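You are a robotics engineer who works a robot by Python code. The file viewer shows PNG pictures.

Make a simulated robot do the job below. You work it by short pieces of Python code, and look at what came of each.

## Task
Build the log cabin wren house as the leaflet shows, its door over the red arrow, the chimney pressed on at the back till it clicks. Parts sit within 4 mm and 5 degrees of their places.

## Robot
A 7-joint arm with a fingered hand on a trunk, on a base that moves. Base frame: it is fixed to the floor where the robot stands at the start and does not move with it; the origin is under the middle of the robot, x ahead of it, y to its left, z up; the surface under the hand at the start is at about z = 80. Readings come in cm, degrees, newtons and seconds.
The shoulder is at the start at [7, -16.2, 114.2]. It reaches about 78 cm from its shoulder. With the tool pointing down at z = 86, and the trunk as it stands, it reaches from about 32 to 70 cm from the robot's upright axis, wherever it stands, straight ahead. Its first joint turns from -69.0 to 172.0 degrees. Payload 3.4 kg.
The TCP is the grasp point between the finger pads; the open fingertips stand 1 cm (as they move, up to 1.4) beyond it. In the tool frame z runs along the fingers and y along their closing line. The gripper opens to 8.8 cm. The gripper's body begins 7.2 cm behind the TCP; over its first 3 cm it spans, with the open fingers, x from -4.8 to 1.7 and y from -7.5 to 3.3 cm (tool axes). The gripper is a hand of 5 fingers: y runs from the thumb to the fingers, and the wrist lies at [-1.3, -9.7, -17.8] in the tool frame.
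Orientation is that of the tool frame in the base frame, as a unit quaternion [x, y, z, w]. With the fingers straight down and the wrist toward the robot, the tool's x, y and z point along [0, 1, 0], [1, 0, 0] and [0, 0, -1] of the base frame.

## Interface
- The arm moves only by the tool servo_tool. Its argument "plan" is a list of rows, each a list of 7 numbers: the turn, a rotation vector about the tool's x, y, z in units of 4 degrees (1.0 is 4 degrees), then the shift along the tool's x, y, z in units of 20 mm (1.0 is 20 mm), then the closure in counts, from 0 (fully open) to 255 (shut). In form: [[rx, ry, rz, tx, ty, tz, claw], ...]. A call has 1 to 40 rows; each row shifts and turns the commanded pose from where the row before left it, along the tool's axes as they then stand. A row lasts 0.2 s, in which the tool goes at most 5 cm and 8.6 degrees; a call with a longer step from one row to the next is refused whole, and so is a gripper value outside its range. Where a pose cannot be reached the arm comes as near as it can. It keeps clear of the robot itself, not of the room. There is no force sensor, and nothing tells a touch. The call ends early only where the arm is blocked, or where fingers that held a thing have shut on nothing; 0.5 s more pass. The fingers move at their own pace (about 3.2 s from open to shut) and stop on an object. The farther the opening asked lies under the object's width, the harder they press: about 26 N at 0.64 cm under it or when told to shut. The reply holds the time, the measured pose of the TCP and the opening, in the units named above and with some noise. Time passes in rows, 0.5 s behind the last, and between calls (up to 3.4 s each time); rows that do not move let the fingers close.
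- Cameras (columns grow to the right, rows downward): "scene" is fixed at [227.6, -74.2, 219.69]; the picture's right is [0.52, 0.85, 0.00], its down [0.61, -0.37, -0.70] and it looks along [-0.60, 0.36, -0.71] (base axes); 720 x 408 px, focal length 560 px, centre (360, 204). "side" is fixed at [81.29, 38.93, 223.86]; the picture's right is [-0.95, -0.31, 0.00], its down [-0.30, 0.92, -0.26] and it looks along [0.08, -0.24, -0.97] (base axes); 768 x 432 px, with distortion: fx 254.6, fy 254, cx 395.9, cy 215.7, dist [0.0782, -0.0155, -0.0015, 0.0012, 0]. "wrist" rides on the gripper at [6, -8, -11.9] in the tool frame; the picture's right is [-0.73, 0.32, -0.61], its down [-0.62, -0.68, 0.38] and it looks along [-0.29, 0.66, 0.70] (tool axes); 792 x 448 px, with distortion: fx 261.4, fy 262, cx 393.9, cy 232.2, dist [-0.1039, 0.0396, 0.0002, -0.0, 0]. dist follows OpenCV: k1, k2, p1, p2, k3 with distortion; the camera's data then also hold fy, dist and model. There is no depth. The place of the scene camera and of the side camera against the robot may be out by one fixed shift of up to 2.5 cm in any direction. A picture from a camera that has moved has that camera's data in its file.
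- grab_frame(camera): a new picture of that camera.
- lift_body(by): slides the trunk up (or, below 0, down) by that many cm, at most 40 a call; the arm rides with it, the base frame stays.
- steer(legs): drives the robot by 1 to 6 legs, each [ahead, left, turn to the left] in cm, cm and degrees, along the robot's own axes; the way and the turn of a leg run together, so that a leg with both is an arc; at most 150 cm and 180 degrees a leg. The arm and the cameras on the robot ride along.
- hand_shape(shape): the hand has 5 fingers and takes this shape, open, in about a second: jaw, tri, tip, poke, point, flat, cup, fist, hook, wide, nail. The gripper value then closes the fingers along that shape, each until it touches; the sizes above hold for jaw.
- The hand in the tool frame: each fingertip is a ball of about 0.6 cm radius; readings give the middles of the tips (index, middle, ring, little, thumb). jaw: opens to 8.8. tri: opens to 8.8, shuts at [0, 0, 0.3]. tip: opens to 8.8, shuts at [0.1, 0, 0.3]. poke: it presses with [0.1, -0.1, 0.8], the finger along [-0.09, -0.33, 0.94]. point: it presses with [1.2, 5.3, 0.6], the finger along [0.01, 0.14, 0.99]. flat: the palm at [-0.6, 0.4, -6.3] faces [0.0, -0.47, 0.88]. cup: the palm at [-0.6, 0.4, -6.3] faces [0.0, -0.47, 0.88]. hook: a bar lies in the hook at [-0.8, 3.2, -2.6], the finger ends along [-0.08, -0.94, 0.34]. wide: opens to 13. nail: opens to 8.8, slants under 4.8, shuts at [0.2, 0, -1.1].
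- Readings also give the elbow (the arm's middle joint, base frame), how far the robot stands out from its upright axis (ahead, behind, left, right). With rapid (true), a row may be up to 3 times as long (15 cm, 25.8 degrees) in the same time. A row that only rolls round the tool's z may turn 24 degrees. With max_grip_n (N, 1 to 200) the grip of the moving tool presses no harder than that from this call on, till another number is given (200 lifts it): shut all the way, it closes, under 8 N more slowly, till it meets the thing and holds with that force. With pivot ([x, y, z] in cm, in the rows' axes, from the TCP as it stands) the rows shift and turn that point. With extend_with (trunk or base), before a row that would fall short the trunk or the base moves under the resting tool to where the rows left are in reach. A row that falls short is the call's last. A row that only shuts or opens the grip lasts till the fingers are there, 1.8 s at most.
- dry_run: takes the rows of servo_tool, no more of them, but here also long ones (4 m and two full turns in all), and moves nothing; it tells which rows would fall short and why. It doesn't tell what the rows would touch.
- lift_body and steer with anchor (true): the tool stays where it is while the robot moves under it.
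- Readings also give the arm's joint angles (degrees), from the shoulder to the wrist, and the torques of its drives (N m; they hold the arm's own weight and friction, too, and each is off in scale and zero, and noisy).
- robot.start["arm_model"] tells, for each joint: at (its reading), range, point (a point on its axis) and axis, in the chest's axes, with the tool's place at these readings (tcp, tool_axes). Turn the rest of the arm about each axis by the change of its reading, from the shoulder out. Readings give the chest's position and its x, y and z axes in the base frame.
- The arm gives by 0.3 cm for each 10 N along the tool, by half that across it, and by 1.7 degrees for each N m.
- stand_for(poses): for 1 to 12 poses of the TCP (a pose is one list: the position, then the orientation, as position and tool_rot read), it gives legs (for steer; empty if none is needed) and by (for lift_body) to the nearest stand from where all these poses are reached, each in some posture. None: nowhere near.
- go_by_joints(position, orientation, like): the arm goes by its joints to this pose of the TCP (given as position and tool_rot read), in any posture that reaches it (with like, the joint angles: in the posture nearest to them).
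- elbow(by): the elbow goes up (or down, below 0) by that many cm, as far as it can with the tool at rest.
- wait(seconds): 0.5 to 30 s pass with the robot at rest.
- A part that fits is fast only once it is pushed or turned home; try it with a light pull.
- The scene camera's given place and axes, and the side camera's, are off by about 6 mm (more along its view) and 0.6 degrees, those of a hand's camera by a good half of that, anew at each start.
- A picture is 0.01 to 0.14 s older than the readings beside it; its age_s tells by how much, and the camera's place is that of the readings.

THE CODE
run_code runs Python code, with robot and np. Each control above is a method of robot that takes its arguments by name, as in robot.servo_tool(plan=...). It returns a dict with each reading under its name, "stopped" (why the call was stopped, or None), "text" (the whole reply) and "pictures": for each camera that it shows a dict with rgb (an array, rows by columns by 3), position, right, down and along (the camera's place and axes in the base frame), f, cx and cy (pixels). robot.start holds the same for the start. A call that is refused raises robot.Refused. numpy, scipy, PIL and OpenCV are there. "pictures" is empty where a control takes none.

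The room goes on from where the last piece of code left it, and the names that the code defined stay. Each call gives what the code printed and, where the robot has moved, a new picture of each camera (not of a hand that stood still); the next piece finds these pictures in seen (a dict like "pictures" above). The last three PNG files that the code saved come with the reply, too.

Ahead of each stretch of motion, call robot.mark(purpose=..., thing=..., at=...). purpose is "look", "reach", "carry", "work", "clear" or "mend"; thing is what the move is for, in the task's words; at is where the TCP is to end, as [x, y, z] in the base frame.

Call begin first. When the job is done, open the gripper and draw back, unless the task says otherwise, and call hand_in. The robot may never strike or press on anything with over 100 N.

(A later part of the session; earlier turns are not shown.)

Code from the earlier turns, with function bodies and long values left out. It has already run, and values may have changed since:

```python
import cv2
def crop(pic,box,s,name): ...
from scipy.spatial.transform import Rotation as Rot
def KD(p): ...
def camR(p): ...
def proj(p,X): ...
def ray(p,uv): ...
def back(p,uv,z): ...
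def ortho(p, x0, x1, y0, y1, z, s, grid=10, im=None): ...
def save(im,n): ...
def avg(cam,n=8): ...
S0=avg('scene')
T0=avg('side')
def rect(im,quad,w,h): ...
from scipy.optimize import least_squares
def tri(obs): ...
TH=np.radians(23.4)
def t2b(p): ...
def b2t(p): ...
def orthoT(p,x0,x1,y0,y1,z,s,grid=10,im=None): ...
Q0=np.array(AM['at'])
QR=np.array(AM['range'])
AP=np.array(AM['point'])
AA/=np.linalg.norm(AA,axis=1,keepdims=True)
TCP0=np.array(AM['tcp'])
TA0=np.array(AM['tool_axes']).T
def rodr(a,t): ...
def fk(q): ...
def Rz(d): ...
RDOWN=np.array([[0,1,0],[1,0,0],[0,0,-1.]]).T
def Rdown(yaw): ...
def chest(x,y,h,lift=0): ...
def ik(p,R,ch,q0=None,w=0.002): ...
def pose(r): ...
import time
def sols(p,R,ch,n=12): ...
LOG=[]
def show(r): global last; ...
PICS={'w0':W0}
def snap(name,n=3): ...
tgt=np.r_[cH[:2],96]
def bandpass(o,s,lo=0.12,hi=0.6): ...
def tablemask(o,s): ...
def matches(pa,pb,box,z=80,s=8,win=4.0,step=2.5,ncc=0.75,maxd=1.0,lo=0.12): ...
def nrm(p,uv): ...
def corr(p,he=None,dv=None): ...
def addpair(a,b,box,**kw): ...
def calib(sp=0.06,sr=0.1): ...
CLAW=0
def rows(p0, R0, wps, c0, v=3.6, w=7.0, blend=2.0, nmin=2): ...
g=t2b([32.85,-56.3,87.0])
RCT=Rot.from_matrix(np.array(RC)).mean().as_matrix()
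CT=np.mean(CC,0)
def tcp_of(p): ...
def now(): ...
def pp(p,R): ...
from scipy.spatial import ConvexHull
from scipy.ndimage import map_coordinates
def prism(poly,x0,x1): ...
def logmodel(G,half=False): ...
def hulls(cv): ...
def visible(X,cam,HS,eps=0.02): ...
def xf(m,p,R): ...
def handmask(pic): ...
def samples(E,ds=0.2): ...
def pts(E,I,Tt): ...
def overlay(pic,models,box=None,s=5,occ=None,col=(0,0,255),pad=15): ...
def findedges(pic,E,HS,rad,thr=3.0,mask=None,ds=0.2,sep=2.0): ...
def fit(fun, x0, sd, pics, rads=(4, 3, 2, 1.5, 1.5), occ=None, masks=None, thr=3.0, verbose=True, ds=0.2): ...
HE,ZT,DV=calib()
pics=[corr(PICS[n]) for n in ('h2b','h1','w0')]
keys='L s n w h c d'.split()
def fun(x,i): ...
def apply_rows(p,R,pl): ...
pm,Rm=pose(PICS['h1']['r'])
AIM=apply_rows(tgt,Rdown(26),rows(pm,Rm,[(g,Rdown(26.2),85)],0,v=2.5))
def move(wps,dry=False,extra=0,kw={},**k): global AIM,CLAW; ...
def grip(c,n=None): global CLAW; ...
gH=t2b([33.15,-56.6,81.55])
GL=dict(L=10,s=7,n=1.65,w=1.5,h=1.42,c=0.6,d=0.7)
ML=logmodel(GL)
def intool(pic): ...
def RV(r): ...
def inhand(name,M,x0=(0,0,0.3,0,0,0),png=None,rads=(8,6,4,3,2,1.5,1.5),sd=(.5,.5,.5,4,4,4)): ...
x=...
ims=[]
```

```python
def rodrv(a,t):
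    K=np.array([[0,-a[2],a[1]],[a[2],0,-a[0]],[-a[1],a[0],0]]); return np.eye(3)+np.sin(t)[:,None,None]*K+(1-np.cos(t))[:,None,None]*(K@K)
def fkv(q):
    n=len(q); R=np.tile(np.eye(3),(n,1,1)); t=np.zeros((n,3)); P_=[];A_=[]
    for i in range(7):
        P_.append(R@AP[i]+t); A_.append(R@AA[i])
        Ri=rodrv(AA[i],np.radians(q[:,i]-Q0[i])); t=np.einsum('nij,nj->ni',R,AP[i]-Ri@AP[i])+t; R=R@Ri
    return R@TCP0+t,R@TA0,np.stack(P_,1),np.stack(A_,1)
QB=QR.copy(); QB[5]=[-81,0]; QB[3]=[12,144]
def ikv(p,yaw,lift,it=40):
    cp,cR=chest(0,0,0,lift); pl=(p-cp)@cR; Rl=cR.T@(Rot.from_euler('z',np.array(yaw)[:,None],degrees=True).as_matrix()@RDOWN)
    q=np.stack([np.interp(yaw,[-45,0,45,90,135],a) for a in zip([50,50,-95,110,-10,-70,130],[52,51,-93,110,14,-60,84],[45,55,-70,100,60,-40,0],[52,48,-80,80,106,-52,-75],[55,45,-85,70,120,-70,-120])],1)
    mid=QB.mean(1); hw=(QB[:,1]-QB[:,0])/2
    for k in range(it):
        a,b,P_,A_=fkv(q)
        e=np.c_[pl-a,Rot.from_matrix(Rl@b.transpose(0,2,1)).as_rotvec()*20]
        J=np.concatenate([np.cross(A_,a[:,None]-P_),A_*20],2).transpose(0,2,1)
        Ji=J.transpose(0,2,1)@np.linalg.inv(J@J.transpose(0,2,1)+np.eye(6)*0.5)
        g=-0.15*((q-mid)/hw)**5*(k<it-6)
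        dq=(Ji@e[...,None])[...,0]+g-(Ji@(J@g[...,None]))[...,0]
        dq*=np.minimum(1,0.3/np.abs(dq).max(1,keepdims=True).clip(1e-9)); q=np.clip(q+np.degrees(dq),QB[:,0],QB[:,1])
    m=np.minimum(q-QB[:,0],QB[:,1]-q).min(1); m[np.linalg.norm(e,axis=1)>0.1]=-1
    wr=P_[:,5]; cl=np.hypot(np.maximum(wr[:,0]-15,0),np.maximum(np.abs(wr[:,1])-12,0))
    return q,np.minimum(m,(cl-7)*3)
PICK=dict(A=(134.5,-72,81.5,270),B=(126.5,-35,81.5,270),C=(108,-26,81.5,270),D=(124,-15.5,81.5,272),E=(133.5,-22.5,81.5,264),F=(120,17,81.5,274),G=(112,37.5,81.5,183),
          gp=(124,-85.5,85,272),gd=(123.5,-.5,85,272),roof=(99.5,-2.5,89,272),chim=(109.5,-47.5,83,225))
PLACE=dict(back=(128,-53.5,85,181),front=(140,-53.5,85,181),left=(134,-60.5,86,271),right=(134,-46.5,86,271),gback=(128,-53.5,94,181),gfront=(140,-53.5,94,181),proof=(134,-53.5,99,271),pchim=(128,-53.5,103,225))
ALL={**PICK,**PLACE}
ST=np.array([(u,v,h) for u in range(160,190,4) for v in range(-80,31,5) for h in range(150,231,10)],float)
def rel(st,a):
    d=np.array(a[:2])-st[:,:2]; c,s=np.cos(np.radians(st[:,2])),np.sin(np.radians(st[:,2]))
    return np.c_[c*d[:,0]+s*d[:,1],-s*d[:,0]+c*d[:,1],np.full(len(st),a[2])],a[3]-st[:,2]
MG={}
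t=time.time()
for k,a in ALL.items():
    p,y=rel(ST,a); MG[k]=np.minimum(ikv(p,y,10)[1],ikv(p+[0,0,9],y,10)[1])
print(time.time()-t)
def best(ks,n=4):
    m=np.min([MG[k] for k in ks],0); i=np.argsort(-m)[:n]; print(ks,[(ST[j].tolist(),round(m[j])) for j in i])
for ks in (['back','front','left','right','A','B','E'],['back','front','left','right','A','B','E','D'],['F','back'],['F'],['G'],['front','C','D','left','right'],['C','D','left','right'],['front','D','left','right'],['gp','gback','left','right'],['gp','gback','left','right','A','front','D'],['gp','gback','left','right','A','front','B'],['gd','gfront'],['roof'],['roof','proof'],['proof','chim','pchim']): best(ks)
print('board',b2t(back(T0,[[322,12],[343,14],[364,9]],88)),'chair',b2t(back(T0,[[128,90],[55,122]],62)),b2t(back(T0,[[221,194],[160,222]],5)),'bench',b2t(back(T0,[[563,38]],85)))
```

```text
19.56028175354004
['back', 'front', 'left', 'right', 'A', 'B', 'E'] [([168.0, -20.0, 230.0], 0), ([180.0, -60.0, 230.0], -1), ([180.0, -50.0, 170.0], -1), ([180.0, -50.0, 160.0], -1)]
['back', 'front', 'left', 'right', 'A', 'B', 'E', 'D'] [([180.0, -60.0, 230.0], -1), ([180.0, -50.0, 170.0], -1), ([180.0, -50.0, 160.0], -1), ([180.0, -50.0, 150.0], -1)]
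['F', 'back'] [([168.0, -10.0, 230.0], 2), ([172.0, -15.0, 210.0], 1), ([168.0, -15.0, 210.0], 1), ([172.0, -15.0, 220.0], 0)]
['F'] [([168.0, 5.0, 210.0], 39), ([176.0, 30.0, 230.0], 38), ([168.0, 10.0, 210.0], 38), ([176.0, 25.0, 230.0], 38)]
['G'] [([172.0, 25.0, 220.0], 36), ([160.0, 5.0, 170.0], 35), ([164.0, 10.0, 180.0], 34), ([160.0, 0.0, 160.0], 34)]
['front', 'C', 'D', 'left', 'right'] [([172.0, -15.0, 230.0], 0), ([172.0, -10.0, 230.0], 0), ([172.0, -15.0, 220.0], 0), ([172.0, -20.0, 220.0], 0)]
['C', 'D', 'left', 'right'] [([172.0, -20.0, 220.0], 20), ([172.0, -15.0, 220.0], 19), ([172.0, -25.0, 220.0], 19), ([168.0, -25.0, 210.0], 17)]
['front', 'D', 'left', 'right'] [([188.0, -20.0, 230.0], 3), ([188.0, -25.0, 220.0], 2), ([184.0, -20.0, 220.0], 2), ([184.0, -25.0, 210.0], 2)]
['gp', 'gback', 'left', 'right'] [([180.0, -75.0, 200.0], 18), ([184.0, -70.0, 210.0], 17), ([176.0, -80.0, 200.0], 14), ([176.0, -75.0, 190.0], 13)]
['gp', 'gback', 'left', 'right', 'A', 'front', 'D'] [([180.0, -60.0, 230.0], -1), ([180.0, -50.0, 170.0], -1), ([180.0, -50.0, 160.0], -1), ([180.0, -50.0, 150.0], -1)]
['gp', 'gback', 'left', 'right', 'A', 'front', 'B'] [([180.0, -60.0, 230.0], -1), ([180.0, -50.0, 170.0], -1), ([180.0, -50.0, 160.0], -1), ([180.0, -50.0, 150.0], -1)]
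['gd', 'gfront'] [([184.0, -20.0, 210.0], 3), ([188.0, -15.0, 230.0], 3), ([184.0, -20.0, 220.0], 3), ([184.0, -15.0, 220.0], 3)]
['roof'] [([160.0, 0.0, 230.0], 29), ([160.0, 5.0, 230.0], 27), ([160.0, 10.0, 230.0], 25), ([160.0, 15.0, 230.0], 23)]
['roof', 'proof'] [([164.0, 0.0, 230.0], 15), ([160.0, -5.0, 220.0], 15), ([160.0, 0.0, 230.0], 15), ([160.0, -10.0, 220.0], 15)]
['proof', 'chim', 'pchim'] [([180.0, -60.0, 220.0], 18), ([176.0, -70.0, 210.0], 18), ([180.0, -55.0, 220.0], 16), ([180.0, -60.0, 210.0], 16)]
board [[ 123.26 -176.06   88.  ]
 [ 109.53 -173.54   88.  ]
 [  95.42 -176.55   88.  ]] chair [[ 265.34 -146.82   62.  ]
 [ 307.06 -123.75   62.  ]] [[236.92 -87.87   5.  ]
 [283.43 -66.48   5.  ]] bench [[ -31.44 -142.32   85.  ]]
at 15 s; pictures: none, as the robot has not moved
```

```python
ST=np.array([(u,v,h) for u in range(162,200,4) for v in range(-90,31,5) for h in range(140,231,10)],float)
MGS={}
for lift in (10,16):
    MG={}
    for k,a in ALL.items():
        p,y=rel(ST,a); ok=np.hypot(p[:,0],p[:,1])<80; m=np.full(len(ST),-1.)
        m[ok]=np.minimum(ikv(p[ok],y[ok],lift)[1],ikv(p[ok]+[0,0,6],y[ok],lift)[1]); MG[k]=m
    MGS[lift]=MG; print('LIFT',lift)
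    for ks in (['front'],['gfront'],['back','front','E'],['back','front','left','right','A','B','E'],['left','right','A','B'],['F','back'],['G'],['front','C','D','left','right'],['C','D','left','right'],['front','D','left','right'],['gp','gback'],['gd','gfront'],['roof','proof'],['proof','chim','pchim']): best(ks)
xs=np.arange(25,71,5); ys=np.arange(30,-71,-5)
for yaw,z in ((0,90),(0,100),(90,82)):
    X,Y=np.meshgrid(xs,ys,indexing='ij'); m=ikv(np.c_[X.ravel(),Y.ravel(),np.full(X.size,z)],np.full(X.size,yaw),10)[1].reshape(X.shape)
    print('yaw',yaw,'z',z); print('   ',' '.join('%3d'%y for y in ys))
    for i in range(len(xs))[::-1]: print('%3d'%xs[i],' '.join('%3d'%a if a>0 else '  .' for a in m[i]))
```

```text
LIFT 10
['front'] [([194.0, -80.0, 190.0], 36), ([190.0, -85.0, 180.0], 36), ([198.0, -80.0, 190.0], 36), ([198.0, -75.0, 200.0], 36)]
['gfront'] [([194.0, -90.0, 190.0], 35), ([198.0, -90.0, 190.0], 35), ([198.0, -85.0, 200.0], 34), ([190.0, -90.0, 190.0], 33)]
['back', 'front', 'E'] [([198.0, -35.0, 220.0], 5), ([194.0, -40.0, 200.0], 5), ([198.0, -30.0, 230.0], 5), ([198.0, -35.0, 230.0], 4)]
['back', 'front', 'left', 'right', 'A', 'B', 'E'] [([190.0, -45.0, 210.0], 0), ([170.0, -20.0, 230.0], 0), ([166.0, -20.0, 230.0], 0), ([186.0, -25.0, 160.0], -1)]
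['left', 'right', 'A', 'B'] [([182.0, -30.0, 230.0], 31), ([182.0, -40.0, 220.0], 30), ([186.0, -35.0, 230.0], 28), ([182.0, -35.0, 220.0], 28)]
['F', 'back'] [([170.0, -15.0, 210.0], 2), ([170.0, -10.0, 230.0], 2), ([174.0, -10.0, 230.0], 1), ([170.0, -15.0, 220.0], 0)]
['G'] [([162.0, 10.0, 180.0], 37), ([178.0, 30.0, 220.0], 36), ([166.0, 5.0, 160.0], 36), ([170.0, 25.0, 220.0], 36)]
['front', 'C', 'D', 'left', 'right'] [([174.0, -15.0, 230.0], 0), ([170.0, -15.0, 230.0], 0), ([170.0, -10.0, 230.0], 0), ([186.0, -15.0, 160.0], -1)]
['C', 'D', 'left', 'right'] [([170.0, -20.0, 220.0], 21), ([170.0, -15.0, 220.0], 20), ([170.0, -20.0, 210.0], 20), ([170.0, -25.0, 210.0], 19)]
['front', 'D', 'left', 'right'] [([186.0, -20.0, 230.0], 2), ([182.0, -15.0, 230.0], 2), ([186.0, -25.0, 220.0], 2), ([182.0, -20.0, 220.0], 2)]
['gp', 'gback'] [([186.0, -70.0, 230.0], 25), ([170.0, -90.0, 190.0], 23), ([186.0, -65.0, 230.0], 23), ([182.0, -75.0, 220.0], 22)]
['gd', 'gfront'] [([186.0, -15.0, 220.0], 3), ([182.0, -25.0, 210.0], 3), ([182.0, -20.0, 210.0], 3), ([186.0, -15.0, 210.0], 3)]
['roof', 'proof'] [([162.0, 0.0, 230.0], 16), ([162.0, -5.0, 220.0], 16), ([166.0, 0.0, 230.0], 16), ([162.0, -10.0, 220.0], 15)]
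['proof', 'chim', 'pchim'] [([182.0, -55.0, 220.0], 19), ([178.0, -65.0, 210.0], 18), ([182.0, -50.0, 220.0], 17), ([174.0, -75.0, 210.0], 17)]
LIFT 16
['front'] [([198.0, -65.0, 220.0], 37), ([190.0, -80.0, 180.0], 37), ([198.0, -65.0, 230.0], 37), ([198.0, -70.0, 210.0], 36)]
['gfront'] [([198.0, -85.0, 180.0], 35), ([198.0, -75.0, 210.0], 35), ([198.0, -90.0, 170.0], 35), ([186.0, -90.0, 170.0], 35)]
['back', 'front', 'E'] [([194.0, -35.0, 220.0], 4), ([194.0, -30.0, 230.0], 4), ([194.0, -35.0, 230.0], 4), ([190.0, -40.0, 200.0], 3)]
['back', 'front', 'left', 'right', 'A', 'B', 'E'] [([186.0, -20.0, 150.0], -1), ([186.0, -25.0, 150.0], -1), ([186.0, -25.0, 160.0], -1), ([186.0, -25.0, 170.0], -1)]
['left', 'right', 'A', 'B'] [([178.0, -45.0, 210.0], 31), ([178.0, -35.0, 220.0], 30), ([174.0, -50.0, 200.0], 30), ([174.0, -45.0, 200.0], 29)]
['F', 'back'] [([186.0, -5.0, 150.0], -1), ([186.0, -10.0, 150.0], -1), ([186.0, -10.0, 160.0], -1), ([186.0, -10.0, 170.0], -1)]
['G'] [([170.0, 30.0, 230.0], 39), ([170.0, 25.0, 210.0], 37), ([166.0, 20.0, 200.0], 37), ([166.0, 25.0, 220.0], 37)]
['front', 'C', 'D', 'left', 'right'] [([186.0, -20.0, 190.0], -1), ([186.0, -25.0, 200.0], -1), ([186.0, -25.0, 210.0], -1), ([186.0, -25.0, 220.0], -1)]
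['C', 'D', 'left', 'right'] [([166.0, -25.0, 210.0], 23), ([166.0, -30.0, 210.0], 23), ([162.0, -30.0, 200.0], 20), ([162.0, -35.0, 190.0], 20)]
['front', 'D', 'left', 'right'] [([182.0, -20.0, 230.0], 1), ([178.0, -15.0, 230.0], 1), ([162.0, -35.0, 170.0], 1), ([182.0, -25.0, 220.0], 0)]
['gp', 'gback'] [([186.0, -70.0, 230.0], 29), ([182.0, -75.0, 220.0], 26), ([178.0, -80.0, 200.0], 26), ([182.0, -75.0, 210.0], 26)]
['gd', 'gfront'] [([186.0, -10.0, 230.0], 3), ([182.0, -15.0, 220.0], 2), ([182.0, -20.0, 210.0], 2), ([182.0, -20.0, 220.0], 2)]
['roof', 'proof'] [([162.0, 0.0, 230.0], 20), ([162.0, -5.0, 220.0], 19), ([162.0, -5.0, 230.0], 16), ([162.0, -10.0, 220.0], 16)]
['proof', 'chim', 'pchim'] [([162.0, -85.0, 190.0], 17), ([166.0, -80.0, 190.0], 15), ([162.0, -80.0, 170.0], 15), ([178.0, -50.0, 210.0], 15)]
yaw 0 z 90
     30  25  20  15  10   5   0  -5 -10 -15 -20 -25 -30 -35 -40 -45 -50 -55 -60 -65 -70
 70   .   .   .   .   .   .   .  14  22  24  22  13   .   .   .   .   .   .   .   .   .
 65   .   .   .   .   8  21  22  23  26  29  33  37  39  32  11   .   .   .   .   .   .
 60   .   .   .   9  14  13  14  16  19  23  28  34  39  37  34  29   .   .   .   .   .
 55   .   .   4   8   7   8   9  10  14  18  24  31  37  37  33  31  34   .   .   .   .
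 50   .   .   4   4   4   5   5   6   9  14  20  28  36  37  31  28  29  34   .   .   .
 45   .   .   2   2   2   2   2   2   4   9  17  25  30  36  29  24  24  30  25   .   .
 40   .   .   0   1   1   0   .   .   .   5  12  15  20  27  26  19  18  23  27   .   .
 35   .   .   .   .   .   .   .   .   .   .   3   7  12  19  21  12   9  18   8  18   .
 30   .   .   .   .   .   .   .   .   .   .   .   .   5  13  18   7   .   .   .   .   .
 25   .   .   .   .   .   .   .   .   .   .   .   .   0   8  17   5   .   .   .   .   .
yaw 0 z 100
     30  25  20  15  10   5   0  -5 -10 -15 -20 -25 -30 -35 -40 -45 -50 -55 -60 -65 -70
 70   .   .   .   .   .   .  21  21  22  24  26  28  24   .   .   .   .   .   .   .   .
 65   .   .   .   .  14  13  13  14  16  18  21  25  28  30  31   .   .   .   .   .   .
 60   .   .   0   9   9   9  10  11  12  14  18  22  26  30  32  32  21   .   .   .   .
 55   .   .   6   7   7   8   8   8   9  11  15  19  25  29  33  34  33  24   .   .   .
 50   .   .   5   6   6   6   6   6   7   8  12  17  24  30  34  36  36  32  18   .   .
 45   .   .   4   5   5   5   4   4   4   5   9  16  21  28  36  39  40  37  30   .   .
 40   .   .   4   4   4   4   3   2   1   1   3   6  11  18  27  35  35  38  36  24   .
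 35   .   .   0   3   3   2   1   .   .   .   .   .   2  10  19  26  27  34  39  29   .
 30   .   .   .   1   1   1   .   .   .   .   .   .   .   3  13  14   .   .   .  20   9
 25   .   .   .   .   .   .   .   .   .   .   .   .   .   .   8   .   .   .   .   .   .
yaw 90 z 82
     30  25  20  15  10   5   0  -5 -10 -15 -20 -25 -30 -35 -40 -45 -50 -55 -60 -65 -70
 70   .   .   .   .   .   .   .   .   .   .   .   .   .   .   .   .   .   .   .   .   .
 65   .   .   .   .   .   .   .   .   .   .   .   .   .   .   .   .   .   .   .   .   .
 60   .   .   .   .   .   .   .   .   .   .   .   .   .   .   .   .   .   .   .   .   .
 55   .   .   .   .   .  20  19  17  14  11   6   .   .   .   .   .   .   .   .   .   .
 50   .   .   3  19  27  26  25  23  20  17  14   9   4   .   .   .   .   .   .   .   .
 45   .   4  17  27  31  30  29  28  26  23  19  15  10   5   .   .   .   .   .   .   .
 40   .  12  22  32  32  32  33  33  32  30  26  22  17  11   4   .   .   .   .   .   .
 35   5  16  25  30  31  32  34  35  36  36  34  30  24  18  10   2   .   .   .   .   .
 30   7  17  26  26  27  30  27  26  26  28  32  38  33  27  18   8   .   .   .   .   .
 25   8  18  18  18  18  18  18  17  18  20  24  30  37  32  26  17   4   .   .   .   .
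at 15 s; pictures: none, as the robot has not moved
```

```python
MG=MGS[10]
Dm=np.hypot(ST[:,None,0]-ST[None,:,0],ST[:,None,1]-ST[None,:,1])+0.5*np.abs(ST[:,None,2]-ST[None,:,2]); Dm=Dm+25*(Dm>0)
def dp(seq,mm=10):
    c=np.where(MG[seq[0]]>=mm,0,1e6)+np.abs(ST[:,1]+90)*0.5+0.3*np.abs(ST[:,2]-140); bp=[]
    for k in seq[1:]:
        T=c[:,None]+Dm; bp.append(T.argmin(0)); c=T.min(0)+np.where(MG[k]>=mm,0,1e6)-0.2*np.minimum(MG[k],20)
    j=c.argmin(); tot=c[j]; path=[j]
    for b in bp[::-1]: j=b[j]; path.append(j)
    print(round(tot),[(k,ST[j].astype(int).tolist(),round(MG[k][j])) for k,j in zip(seq,path[::-1])])
for mm in (6,10):
  for s in (['back','E','front','B','right','A','left'],['front','E','back','A','left','B','right'],['front','E','back','D','left','C','right']): dp(s+['F','back'],mm)
for n in ('h3','h5'):
    for m in ('h1','w0'): addpair(n,m,(38,70,-65,-25))
print(calib()[:2])
```

```text
182 [('back', [190, -45, 190], 13), ('E', [190, -45, 190], 10), ('front', [194, -45, 190], 6), ('B', [186, -40, 210], 21), ('right', [186, -40, 210], 29), ('A', [186, -40, 210], 17), ('left', [186, -40, 210], 25), ('F', [170, -15, 210], 7), ('back', [182, -20, 210], 7)]
149 [('front', [194, -55, 210], 7), ('E', [186, -45, 210], 20), ('back', [186, -45, 210], 7), ('A', [186, -45, 210], 29), ('left', [186, -45, 210], 26), ('B', [170, -15, 210], 30), ('right', [170, -15, 210], 21), ('F', [170, -15, 210], 7), ('back', [182, -20, 210], 7)]
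147 [('front', [194, -20, 210], 7), ('E', [182, -20, 210], 34), ('back', [182, -20, 210], 7), ('D', [170, -15, 210], 35), ('left', [170, -15, 210], 9), ('C', [170, -15, 210], 19), ('right', [170, -15, 210], 21), ('F', [170, -15, 210], 7), ('back', [182, -20, 210], 7)]
209 [('back', [186, -45, 180], 11), ('E', [186, -45, 180], 12), ('front', [198, -45, 180], 11), ('B', [178, -40, 200], 27), ('right', [178, -40, 200], 28), ('A', [178, -40, 200], 21), ('left', [178, -40, 200], 24), ('F', [162, -20, 200], 12), ('back', [190, -35, 200], 12)]
170 [('front', [198, -55, 210], 12), ('E', [190, -45, 210], 16), ('back', [190, -45, 210], 11), ('A', [190, -45, 210], 15), ('left', [190, -45, 210], 24), ('B', [170, -10, 210], 29), ('right', [170, -10, 210], 22), ('F', [170, -10, 210], 13), ('back', [190, -30, 210], 11)]
192 [('front', [198, -55, 200], 11), ('E', [190, -40, 200], 18), ('back', [190, -40, 200], 11), ('D', [174, -25, 200], 27), ('left', [174, -25, 200], 19), ('C', [166, -15, 200], 22), ('right', [166, -15, 200], 20), ('F', [166, -15, 200], 13), ('back', [190, -35, 200], 12)]
h3 h1 10 [0.39 0.04]
h3 w0 5 [0.55 0.19]
h5 h1 41 [0.19 0.13]
h5 w0 25 [0.35 0.31]
he [-0.16  0.01  0.15  0.21  0.1   0.08] z 79.71 sd [0.17 0.12 0.19 0.29 0.27 0.3  0.34] rms 0.75
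(array([-0.16,  0.01,  0.15,  0.21,  0.1 ,  0.08]), np.float64(79.71121605442))
at 15 s; pictures: none, as the robot has not moved
```

```python
def baseT():
    x,y,h=last['robot x, y, heading']; return np.r_[b2t([x,y,0])[:2],h-np.degrees(TH)]
def leg(a,b):
    dh=(b[2]-a[2]+180)%360-180; d=Rz(-a[2]-dh/2)@np.r_[np.array(b[:2])-a[:2],0]
    k=1 if abs(dh)<1e-6 else np.radians(dh/2)/np.sin(np.radians(dh/2))
    return [float(d[0]*k),float(d[1]*k),float(dh)]
def drive(wps):
    global AIM
    a=baseT(); legs=[]
    for b in wps: legs.append(leg(a,b)); a=np.array(b,float)
    print(np.array(legs))
    x0,y0,h0=last['robot x, y, heading']
    r=show(robot.steer(legs=legs)); x,y,h=r['robot x, y, heading']
    AIM=(Rz(h-h0)@(AIM[0]-[x0,y0,0])+[x,y,0],Rz(h-h0)@AIM[1])
    p,R=now(); print('   baseT',baseT(),'aim err',b2t(p-AIM[0]),b2t(np.degrees(Rot.from_matrix(R@AIM[1].T).as_rotvec())))
    if r['stopped']: print(r['text']); raise RuntimeError('stopped')
    return r
robot.mark(purpose='carry',thing='long log',at=t2b([140,-53.5,84]).tolist())
move([([46,-22,97],Rdown(10),255)],v=3.0)
snap('h6')
for m in ('h1','w0','h2b'): addpair('h6',m,(27,78,-65,-15))
print(calib()[:2])
r=drive([(-14,-21,-89),(-10,-95,-89)])
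```

```text
t 16.4 stop stopped in row 6: the held thing left the tool; the commanded pose is now the measured one | p [ 48.05 -27.15  94.02] T [ 33.32 -44.    94.02] yaw 14.95 zax [0.0, -0.003, -1.0] w 0.0
   q [51.3, 67.4, -67.8, 105.2, 55.8, -47.4, 29.2] base [-0.03, 0.01, 0.1] chest [-2.29, -0.32, 124.33]
   err T [-0.17 -5.5  -2.88] [ 0.03 -0.18  5.17] 8 rows
time: 16.4
position: [48.05, -27.15, 94.02]
tool_rot: [0.609, 0.793, -0.001, 0.001]
gripper_width: 0.0
shape: tri
fingertips: [[0.83, 0.55, 0.41], [-0.68, 0.53, 0.34], [-2.13, -0.61, -4.54], [-2.98, -0.67, -5.13], [0.02, -0.84, 0.27]]
joint angles: [51.3, 67.4, -67.8, 105.2, 55.8, -47.4, 29.2]
joint torques: [8.76, 5.35, 5.78, 1.26, -0.01, 0.25, 0.01]
elbow: [18.82, -43.73, 115.94]
joints allow a turn about the tool's z of: [40.0, -110.0]
trunk travel left (down, up): [-72.8, 21.2]
robot x, y, heading: [-0.03, 0.01, 0.1]
stands out: [52.3, 26.5, 26.1, 50.8]
chest position: [-2.29, -0.32, 124.33]
chest axes: [[0.9998, -0.0001, 0.0183], [0.0, 1.0, 0.0019], [-0.0183, -0.0019, 0.9998]]
stopped in row 6: the held thing left the tool; the commanded pose is now the measured one
Traceback (most recent call last):
  File "code19", line 20, in <module>
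    move([([46,-22,97],Rdown(10),255)],v=3.0)
    ~~~~^^^^^^^^^^^^^^^^^^^^^^^^^^^^^^^^^^^^^
  File "code14", line 19, in move
    if r['stopped']: print(r['text']); raise RuntimeError('stopped')
                                       ^^^^^^^^^^^^^^^^^^^^^^^^^^^^^
RuntimeError: stopped
at 17 s; pictures: scene, wrist, side
```

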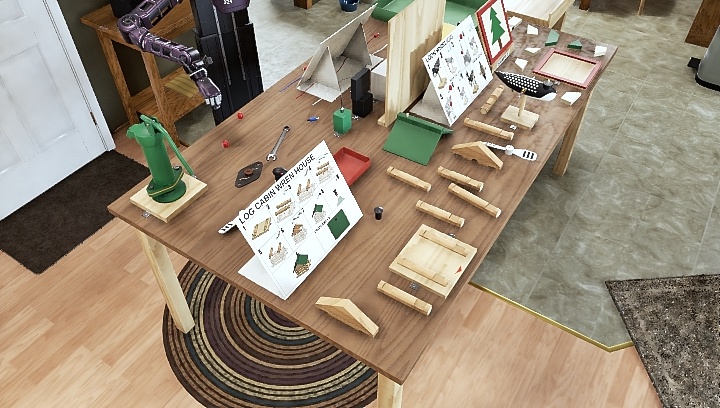

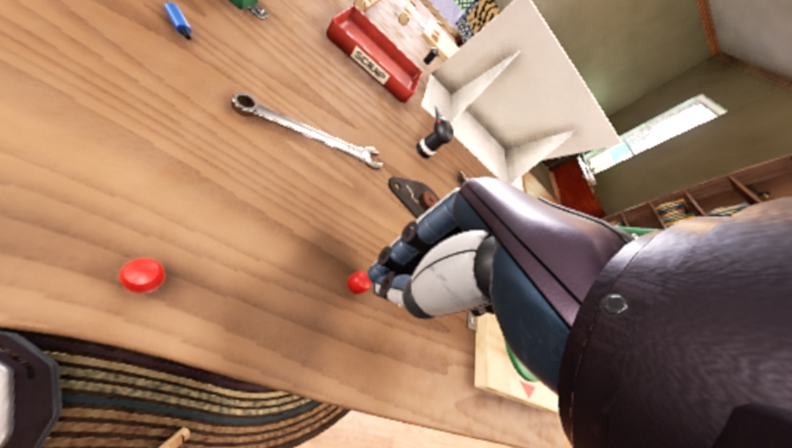

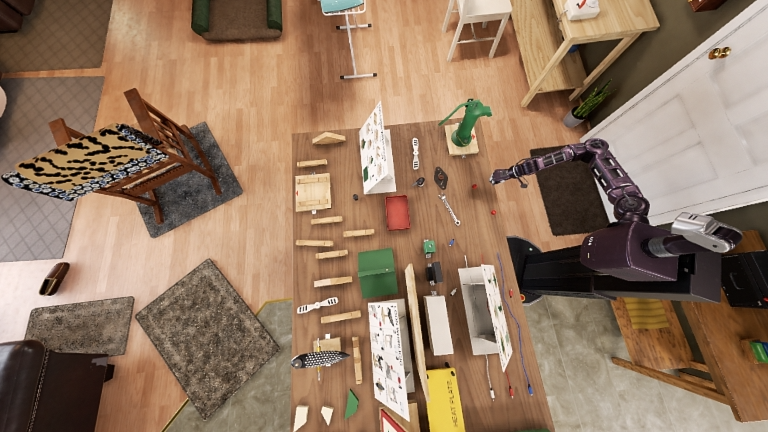

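```python
AIM=now(); CLAW=255
D1=snap('d1',6); q=corr(D1)
crop(D1,(130,400,230,448),10,'a.png')
print(b2t(back(q,[[184,434],[168,446]],2)))
save(orthoT(q,-10,60,-110,10,0.5,8,grid=10),'b.png')
S1=avg('scene',4); T1=avg('side',4)
save(np.vstack([np.clip(np.abs(S1['rgb'].astype(int)-S0['rgb'])*3,0,255).astype(np.uint8),np.clip(np.abs(T1['rgb'].astype(int)-T0['rgb'])*3,0,255).astype(np.uint8)[:,:720]]),'c.png')
for m in ('h1','w0','h2b'): addpair('d1',m,(27,78,-65,-15))
print(calib()[:2])
for n in ('h3','h4','h5'): print(PICS[n]['r']['fingertips'],PICS[n]['r']['joint torques'])
```

```text
[[ 12.55 -47.35   2.  ]
 [  9.87 -45.43   2.  ]]
d1 h1 101 [-0.17 -0.  ]
d1 w0 108 [-0.01  0.15]
d1 h2b 36 [-0.13 -0.03]
he [-0.14 -0.02  0.07  0.31  0.06  0.2 ] z 79.80 sd [0.15 0.11 0.17 0.28 0.26 0.29 0.34] rms 0.76
(array([-0.14, -0.02,  0.07,  0.31,  0.06,  0.2 ]), np.float64(79.79629430064493))
[[0.74, 3.36, 0.44], [-0.7, 3.44, 0.33], [-2.09, -0.62, -4.6], [-3.15, -0.72, -5.14], [-0.02, -3.4, 0.3]] [10.02, 6.18, 3.27, 1.3, 0.22, 0.23, 0.05]
[[0.72, 1.59, 0.31], [-0.83, 1.59, 0.23], [-2.11, -0.57, -5.03], [-3.0, -0.62, -5.47], [-0.02, -2.03, 0.37]] [10.33, 6.04, 3.68, 1.18, 0.33, 0.16, 0.02]
[[0.72, 1.59, 0.31], [-0.83, 1.59, 0.23], [-2.09, -0.41, -5.48], [-3.08, -0.38, -5.94], [-0.02, -2.03, 0.37]] [9.63, 6.14, 4.53, 0.93, 0.26, 0.28, 0.06]
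at 17 s; pictures: a.png, b.png, c.png
```

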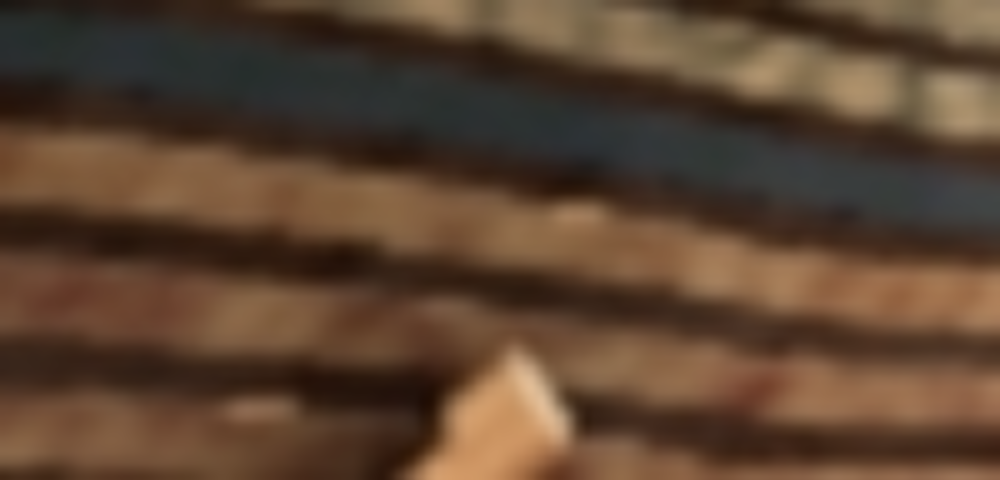

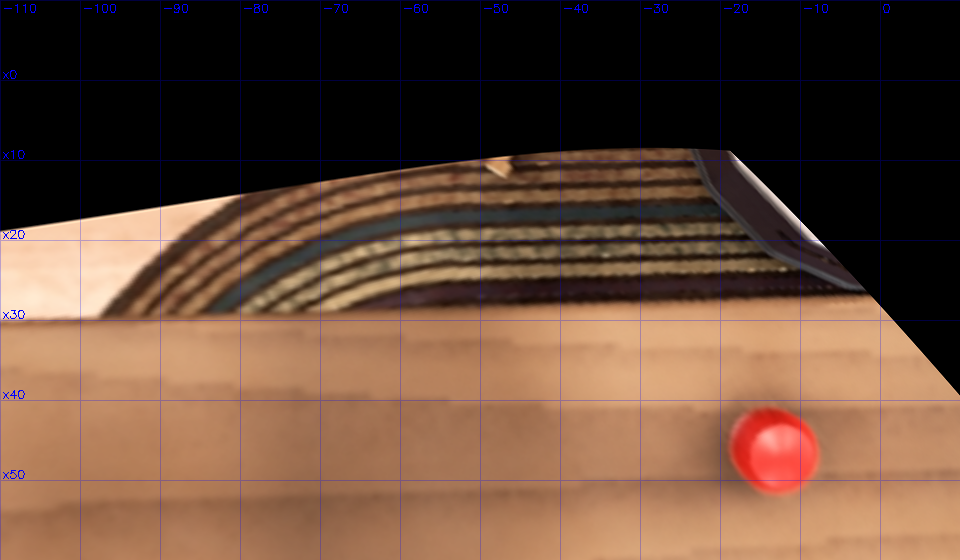

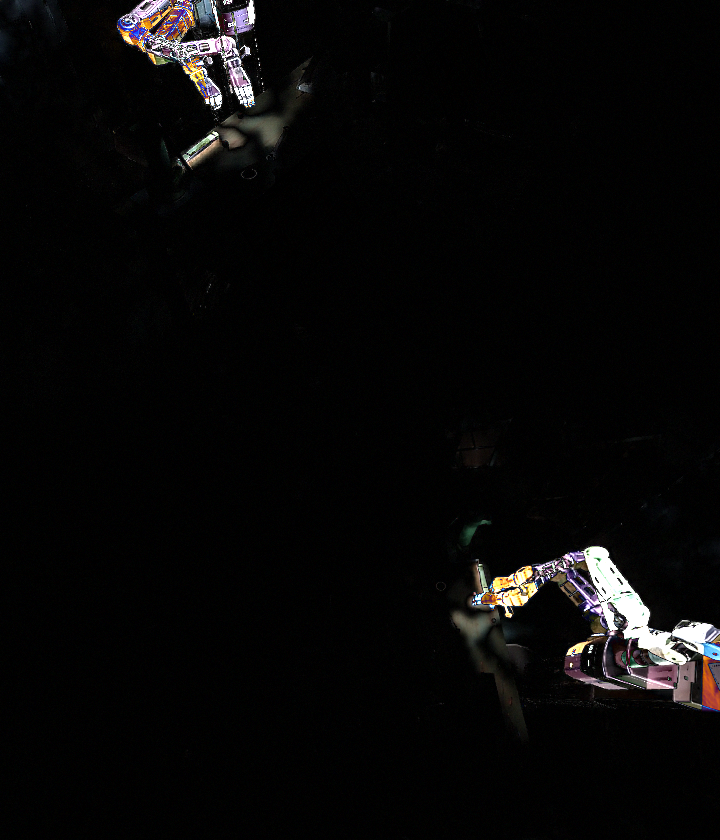

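```python
xs=np.arange(35,66,5); ys=np.arange(20,-41,-5)
for lift in (-62,-56):
  for yaw in (-20,0,20):
    X,Y=np.meshgrid(xs,ys,indexing='ij'); m=ikv(np.c_[X.ravel(),Y.ravel(),np.full(X.size,1.7)],np.full(X.size,yaw),lift)[1].reshape(X.shape)
    print('lift',lift,'yaw',yaw); print('   ',' '.join('%3d'%y for y in ys))
    for i in range(len(xs))[::-1]: print('%3d'%xs[i],' '.join('%3d'%a if a>0 else '  .' for a in m[i]))
print(b2t(back(q,[[181.3,434.5],[186.8,442],[174,440.5],[171,447],[185,447]],2)))
```

```text
lift -62 yaw -20
     20  15  10   5   0  -5 -10 -15 -20 -25 -30 -35 -40
 65   .   .   .   .   .   .   .   .   .   .   .   .   .
 60   .   .   .   .  17  27  28  32  36  38  31  22   .
 55   .   .   2  17  15  16  19  23  28  35  38  30  20
 50   .   .   9   6   6   8  12  17  22  29  37  34  25
 45   .   3   .   .   .   2   6  11  18  25  33  38  28
 40   .   .   .   .   .   .   1   7  13  21  30  39  31
 35   .   0   2   3   2   .   .   3  10  18  27  37  33
lift -62 yaw 0
     20  15  10   5   0  -5 -10 -15 -20 -25 -30 -35 -40
 65   .   .   .   .   .   .   .   .   .   .   .   .   .
 60   .   .   .  12  25  34  38  34  29  22  17   .   .
 55   .   .  14  25  27  30  33  38  36  29  21  11   .
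 50   .  10  18  18  19  22  27  32  39  34  25  16   4
 45   3  12  10  10  13  16  21  27  34  37  29  19   9
 40   7   5   4   5   7  11  16  23  31  39  32  22  12
 35   3   2   2   3   4   7  11  13  20  31  35  25  15
lift -62 yaw 20
     20  15  10   5   0  -5 -10 -15 -20 -25 -30 -35 -40
 65   .   .   .   .   .   .   .   .   .   .   .   .   .
 60   .   .   .  16  29  29  27  24  21  23   6   .   .
 55   .   6  20  29  37  37  33  28  23  18  19  28   .
 50   3  16  26  31  33  37  39  33  26  19  12   .   .
 45  10  21  23  24  27  31  37  37  29  21  13   .   .
 40  14  17  17  19  22  27  29  33  32  23  14   4   .
 35  13  11  12  14  14  14  14  20  29  25  15   5   .
lift -56 yaw -20
     20  15  10   5   0  -5 -10 -15 -20 -25 -30 -35 -40
 65   .   .   .   .   .   .   .   .   .   .   .   .   .
 60   .   .   .   .   .   .   .   .   .   .   .   .   .
 55   .   .   .   .  13  27  32  36  39  33  25  15   .
 50   .   .   .  15  20  21  23  27  33  39  33  24  14
 45   .   .  11  12  12  13  17  21  27  34  38  30  20
 40   .   3   6   5   6   8  12  16  23  30  38  34  24
 35   .   4   4   4   5   6   8  11  15  24  34  37  27
lift -56 yaw 0
     20  15  10   5   0  -5 -10 -15 -20 -25 -30 -35 -40
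 65   .   .   .   .   .   .   .   .   .   .   .   .   .
 60   .   .   .   .   .   .   .   2   .   .   .   .   .
 55   .   .   .   1  24  33  34  30  24  16   5   .   .
 50   .   .  12  23  32  34  38  37  31  24  15   5   .
 45   .   7  19  23  24  27  31  37  37  29  21  11   0
 40   .  12  16  16  18  22  26  27  33  33  25  16   5
 35   3  11  11  11  11  11  11  13  20  31  28  19   8
lift -56 yaw 20
     20  15  10   5   0  -5 -10 -15 -20 -25 -30 -35 -40
 65   .   .   .   .   .   .   .   .   .   .   .   .   .
 60   .   .   .   .   .   .   .   .   .   .   .   .   .
 55   .   .   .  12  24  23  20  16  11   .   .   .   .
 50   .   .  18  28  34  32  28  22  16   7   .   .   .
 45   .  14  24  33  39  38  33  27  20  12   2   .   .
 40   7  18  28  29  29  29  29  31  24  15   7   .   .
 35  11  14  14  14  14  14  14  20  26  18   9   .   .
[[ 12.37 -46.81   2.  ]
 [ 11.1  -49.06   2.  ]
 [ 11.02 -45.99   2.  ]
 [  9.76 -46.21   2.  ]
 [ 10.1  -49.3    2.  ]]
at 17 s; pictures: none, as the robot has not moved
```

```python
robot.mark(purpose='mend',thing='fallen long log',at=t2b([3,-45,2]).tolist())
show(robot.hand_shape(shape='jaw')); CLAW=0
r=drive([(-8,4,-78)])
q=corr(snap('f1',4))
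save(orthoT(q,-40,40,-90,-10,1.5,10,grid=10),'b.png')
```

```text
t 18.2 stop None | p [ 48.12 -27.06  94.04] T [ 33.42 -43.95  94.04] yaw 15.27 zax [0.001, 0.002, -1.0] w 8.21
   q [51.3, 67.4, -67.7, 105.3, 55.9, -47.5, 29.2] base [-0.03, 0.01, 0.1] chest [-2.29, -0.35, 124.33]
[[ -8.45  -3.79 -54.7 ]]
t 21.3 stop None | p [ -4.71 -54.62  94.  ] T [-26.01 -48.26  94.  ] yaw -41.23 zax [0.003, -0.001, -1.0] w 8.16
   q [51.3, 68.2, -67.3, 109.1, 53.4, -49.4, 32.5] base [-8.68, 0.61, -56.5] chest [-10.62, 0.63, 124.26]
   baseT [ -7.72   4.01 -79.9 ] aim err [ 0.01 -0.03 -0.  ] [ 0.01 -0.05  0.21]
at 23 s; pictures: scene, wrist, side, b.png
```

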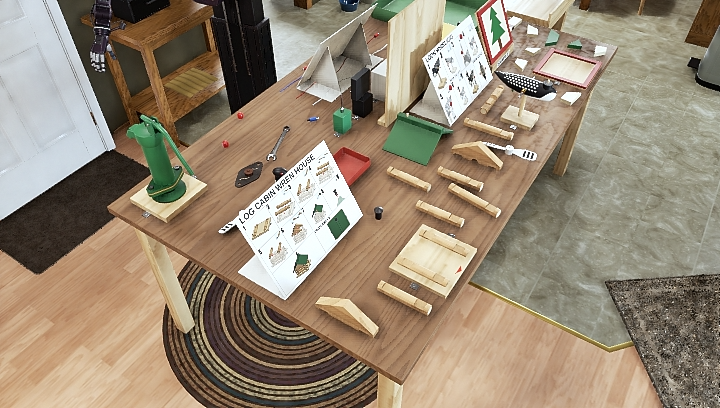

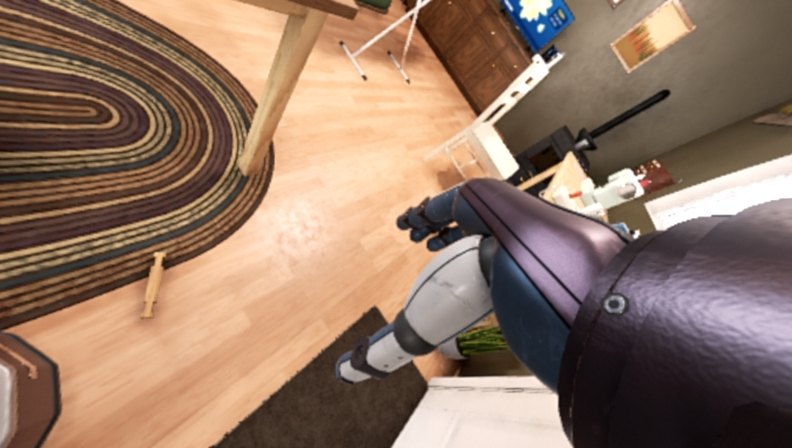

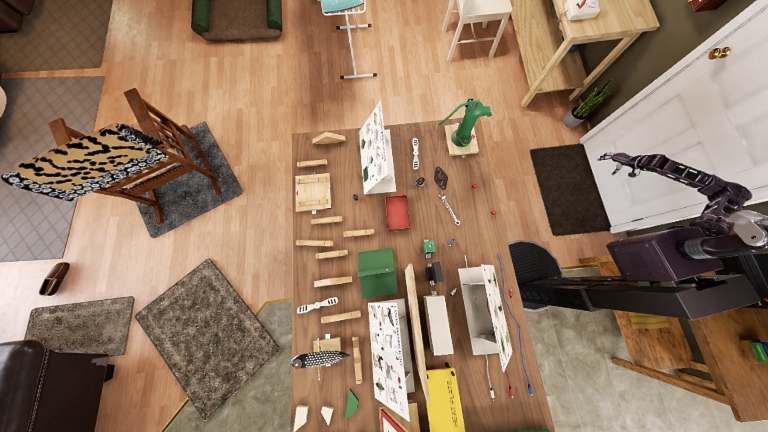

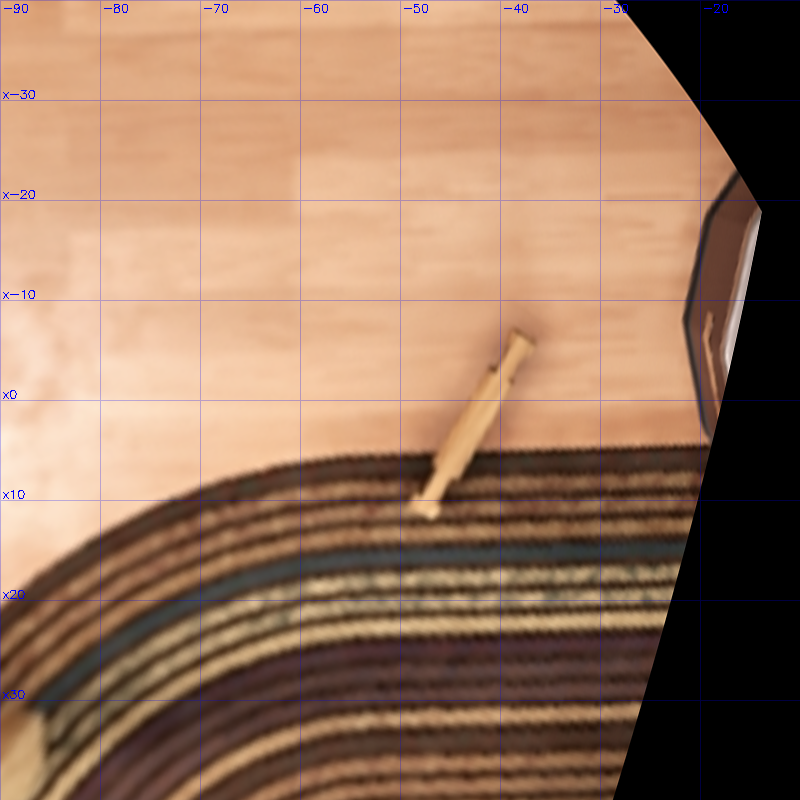

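```python
ims=[]
for n in ('h3','h4','h5'):
    im=(255*(PICS[n]['rgb'][190:360,340:470]/255.)**0.6).astype(np.uint8)
    ims.append(cv2.resize(im,None,fx=4,fy=4,interpolation=cv2.INTER_CUBIC))
save(np.hstack(ims),'a.png')
d=np.clip(128+(PICS['h5']['rgb'].astype(int)-PICS['h4']['rgb'])*2,0,255).astype(np.uint8)
crop(d,(200,130,520,400),4,'b.png')
crop(PICS['f1'],(120,240,190,330),10,'c.png')
```

```text
at 23 s; pictures: a.png, b.png, c.png
```

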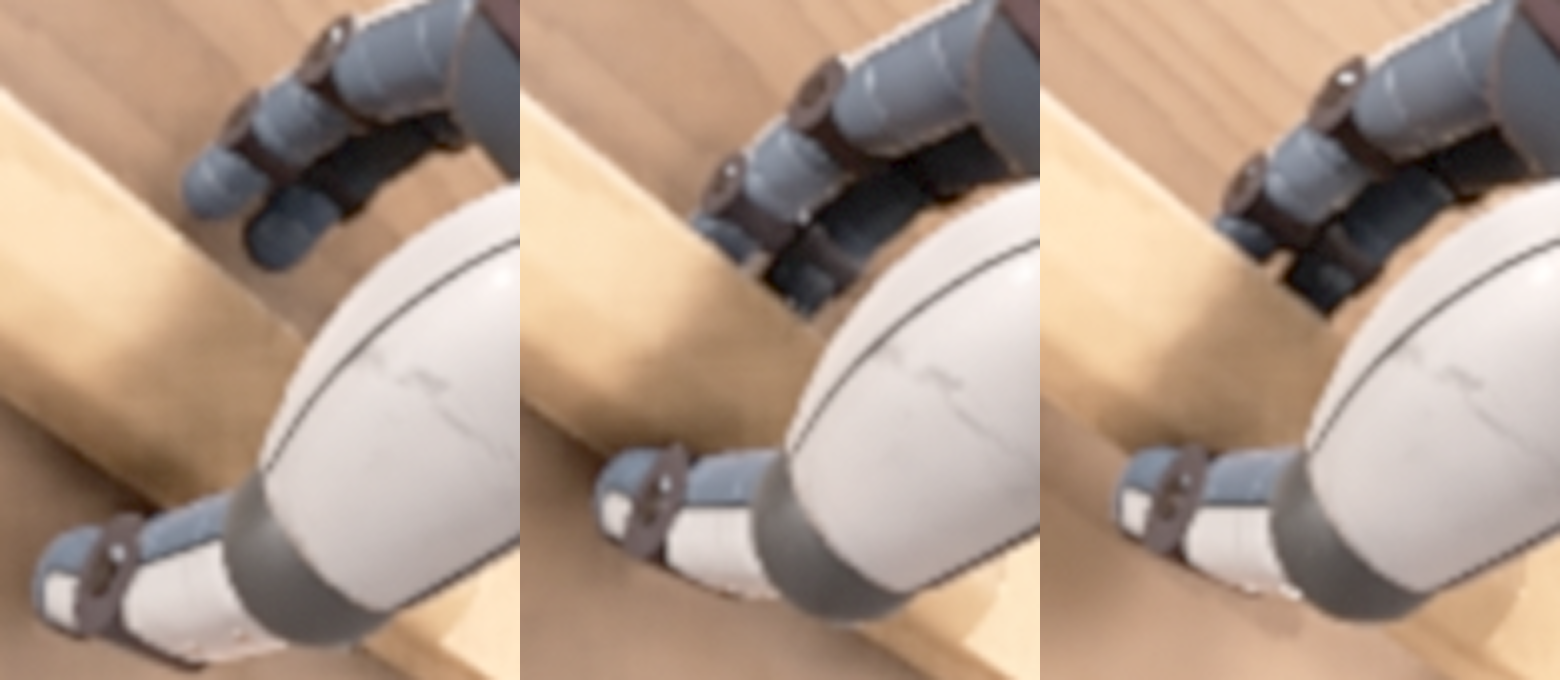

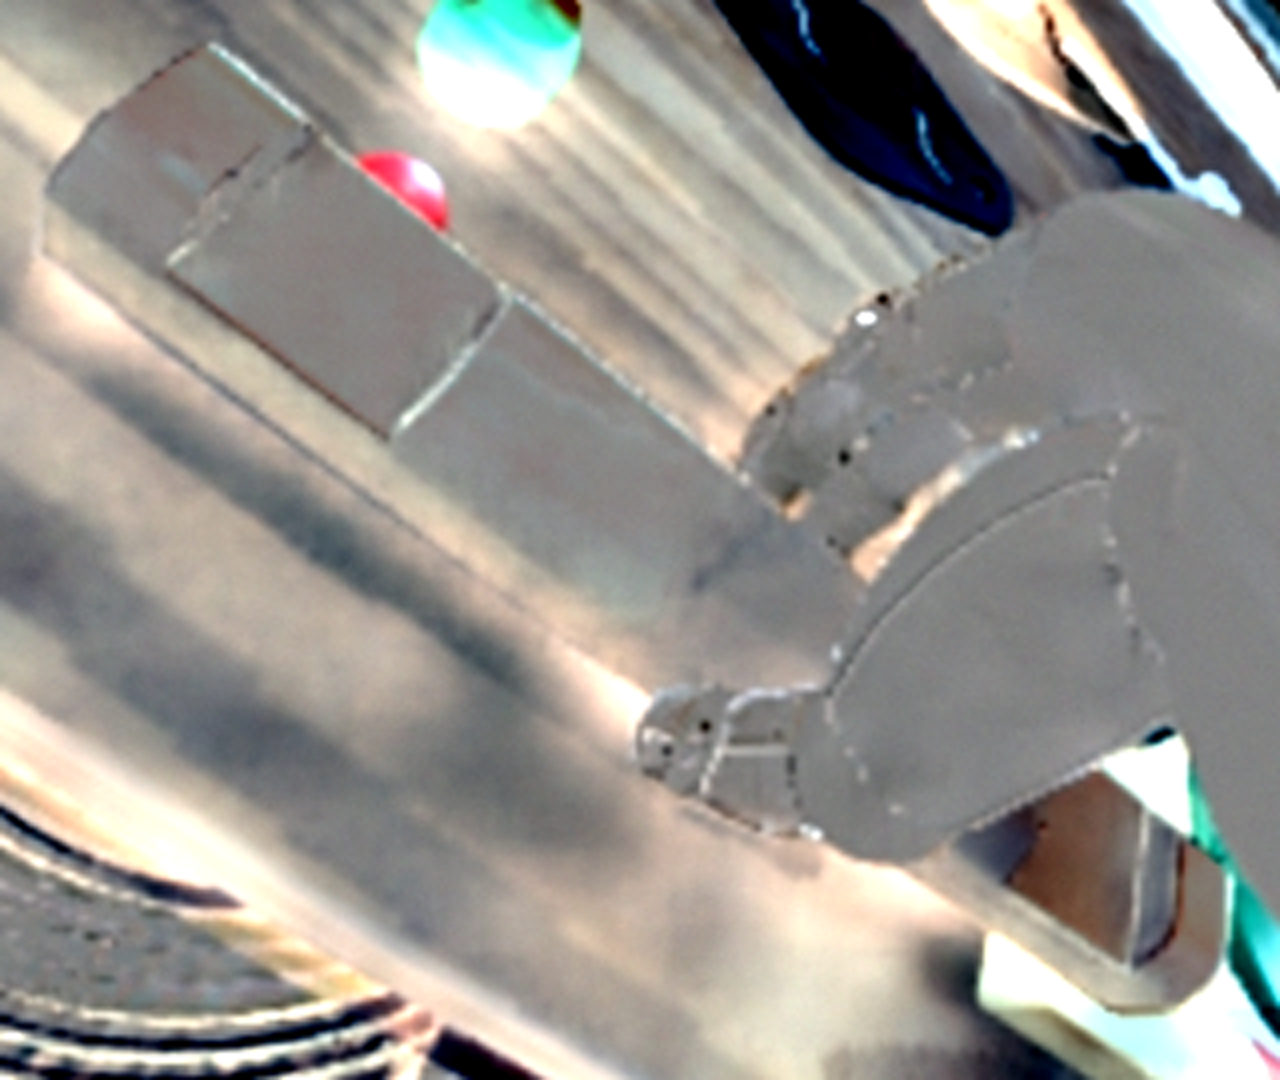

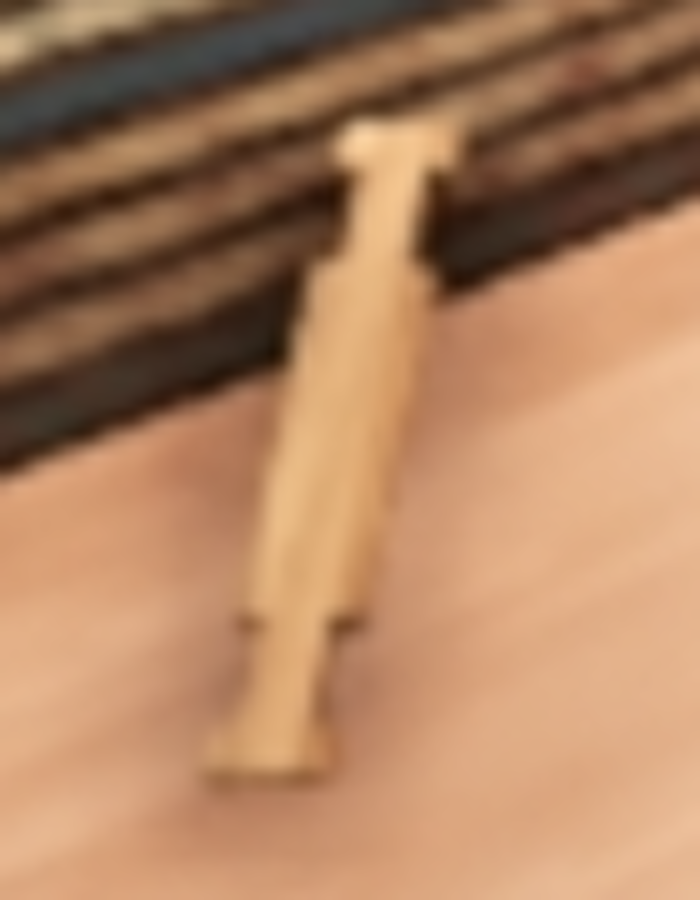

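```python
S2=np.array([(u,v,h) for u in range(-44,1,3) for v in range(-30,12,3) for h in range(-110,-9,10)],float)
S2=S2[np.hypot(S2[:,0]+6.3,S2[:,1]+37.7)>33]
yv=np.array([np.cos(np.radians(60)),np.sin(np.radians(60))])
for lift in (-62,-58):
    ms=[]
    for d,z in ((-6,9),(-6,3.5),(3,1.5),(3,10)):
        p,y=rel(S2,(*(np.array([2.5,-42.6])+yv*d),z,60)); ms.append(ikv(p,y,lift)[1])
    m=np.min(ms,0); c=np.minimum(m,20)-0.15*np.hypot(S2[:,0]+7.7,S2[:,1]-4)-0.1*np.abs(S2[:,2]+80)
    print(lift,[(S2[j].tolist(),round(m[j])) for j in np.argsort(-c)[:6]])
```

```text
-62 [([-8.0, -3.0, -40.0], 21), ([-5.0, -3.0, -40.0], 22), ([-2.0, -3.0, -40.0], 23), ([-8.0, 0.0, -30.0], 21), ([-11.0, -3.0, -40.0], 19), ([-5.0, 0.0, -30.0], 22)]
-58 [([-5.0, -3.0, -40.0], 20), ([-2.0, -3.0, -40.0], 20), ([-8.0, -3.0, -40.0], 19), ([-17.0, -6.0, -40.0], 21), ([-8.0, -3.0, -30.0], 24), ([-5.0, -3.0, -30.0], 25)]
at 23 s; pictures: none, as the robot has not moved
```

```python
THd=np.degrees(TH)
def RD(yawT): return Rdown(yawT+THd)
def lift(by):
    global AIM
    z0=last['trunk travel left (down, up)'][0]
    r=show(robot.lift_body(by=by)); AIM=(AIM[0]+[0,0,z0-r['trunk travel left (down, up)'][0]],AIM[1]); p,R=now()
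    print('   aim err',b2t(p-AIM[0]),r['trunk travel left (down, up)'])
    if r['stopped']: print(r['text']); raise RuntimeError('stopped')
drive([(-11,-2,-36)])
c=np.array([2.5,-42.6])-yv*5.6
move([(t2b([*c,84]),RD(60),0)],v=3.5)
lift(-40); snap('f2')
lift(-30); snap('f3')
```

```text
[[ 3.44 -6.11 43.9 ]]
t 27.4 stop None | p [ 32.15 -42.75  94.16] T [ 12.53 -52.    94.16] yaw 3.16 zax [0.001, 0.001, -1.0] w 8.16
   q [51.3, 68.3, -67.3, 109.3, 53.3, -49.6, 32.6] base [-9.18, -6.23, -11.9] chest [-10.69, -7.38, 124.25]
   baseT [-10.9   -2.07 -35.3 ] aim err [-0.26 -0.08  0.  ] [ 0.    0.17 -0.21]
t 31.9 stop None | p [ 18.44 -43.64  84.07] T [ -0.41 -47.37  84.07] yaw 83.12 zax [0.002, -0.0, -1.0] w 8.16
   q [38.2, 70.7, -68.7, 90.0, 114.7, -59.5, -95.7] base [-9.19, -6.22, -12.0] chest [-10.7, -7.42, 124.25]
   err T [-0.14  0.22  0.17] [ 0.06 -0.15 -0.33] 13 rows
t 37.9 stop None | p [ 18.39 -43.57  44.17] T [ -0.43 -47.29  44.17] yaw 83.12 zax [0.002, -0.0, -1.0] w 8.16
   q [39.9, 71.7, -71.4, 90.0, 116.2, -58.8, -97.0] base [-9.19, -6.22, -12.0] chest [-10.3, -7.02, 84.29]
   aim err [-0.07  0.22  0.21] [-32.8, 61.2]
t 43.7 stop None | p [ 18.43 -43.55  14.02] T [ -0.38 -47.29  14.02] yaw 83.12 zax [0.002, -0.0, -1.0] w 8.16
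   q [39.8, 72.0, -71.6, 89.8, 116.7, -58.8, -97.9] base [-9.19, -6.22, -12.0] chest [-10.0, -6.71, 54.27]
   aim err [-0.11  0.13  0.14] [-2.8, 91.2]
at 45 s; pictures: scene, wrist, side
```

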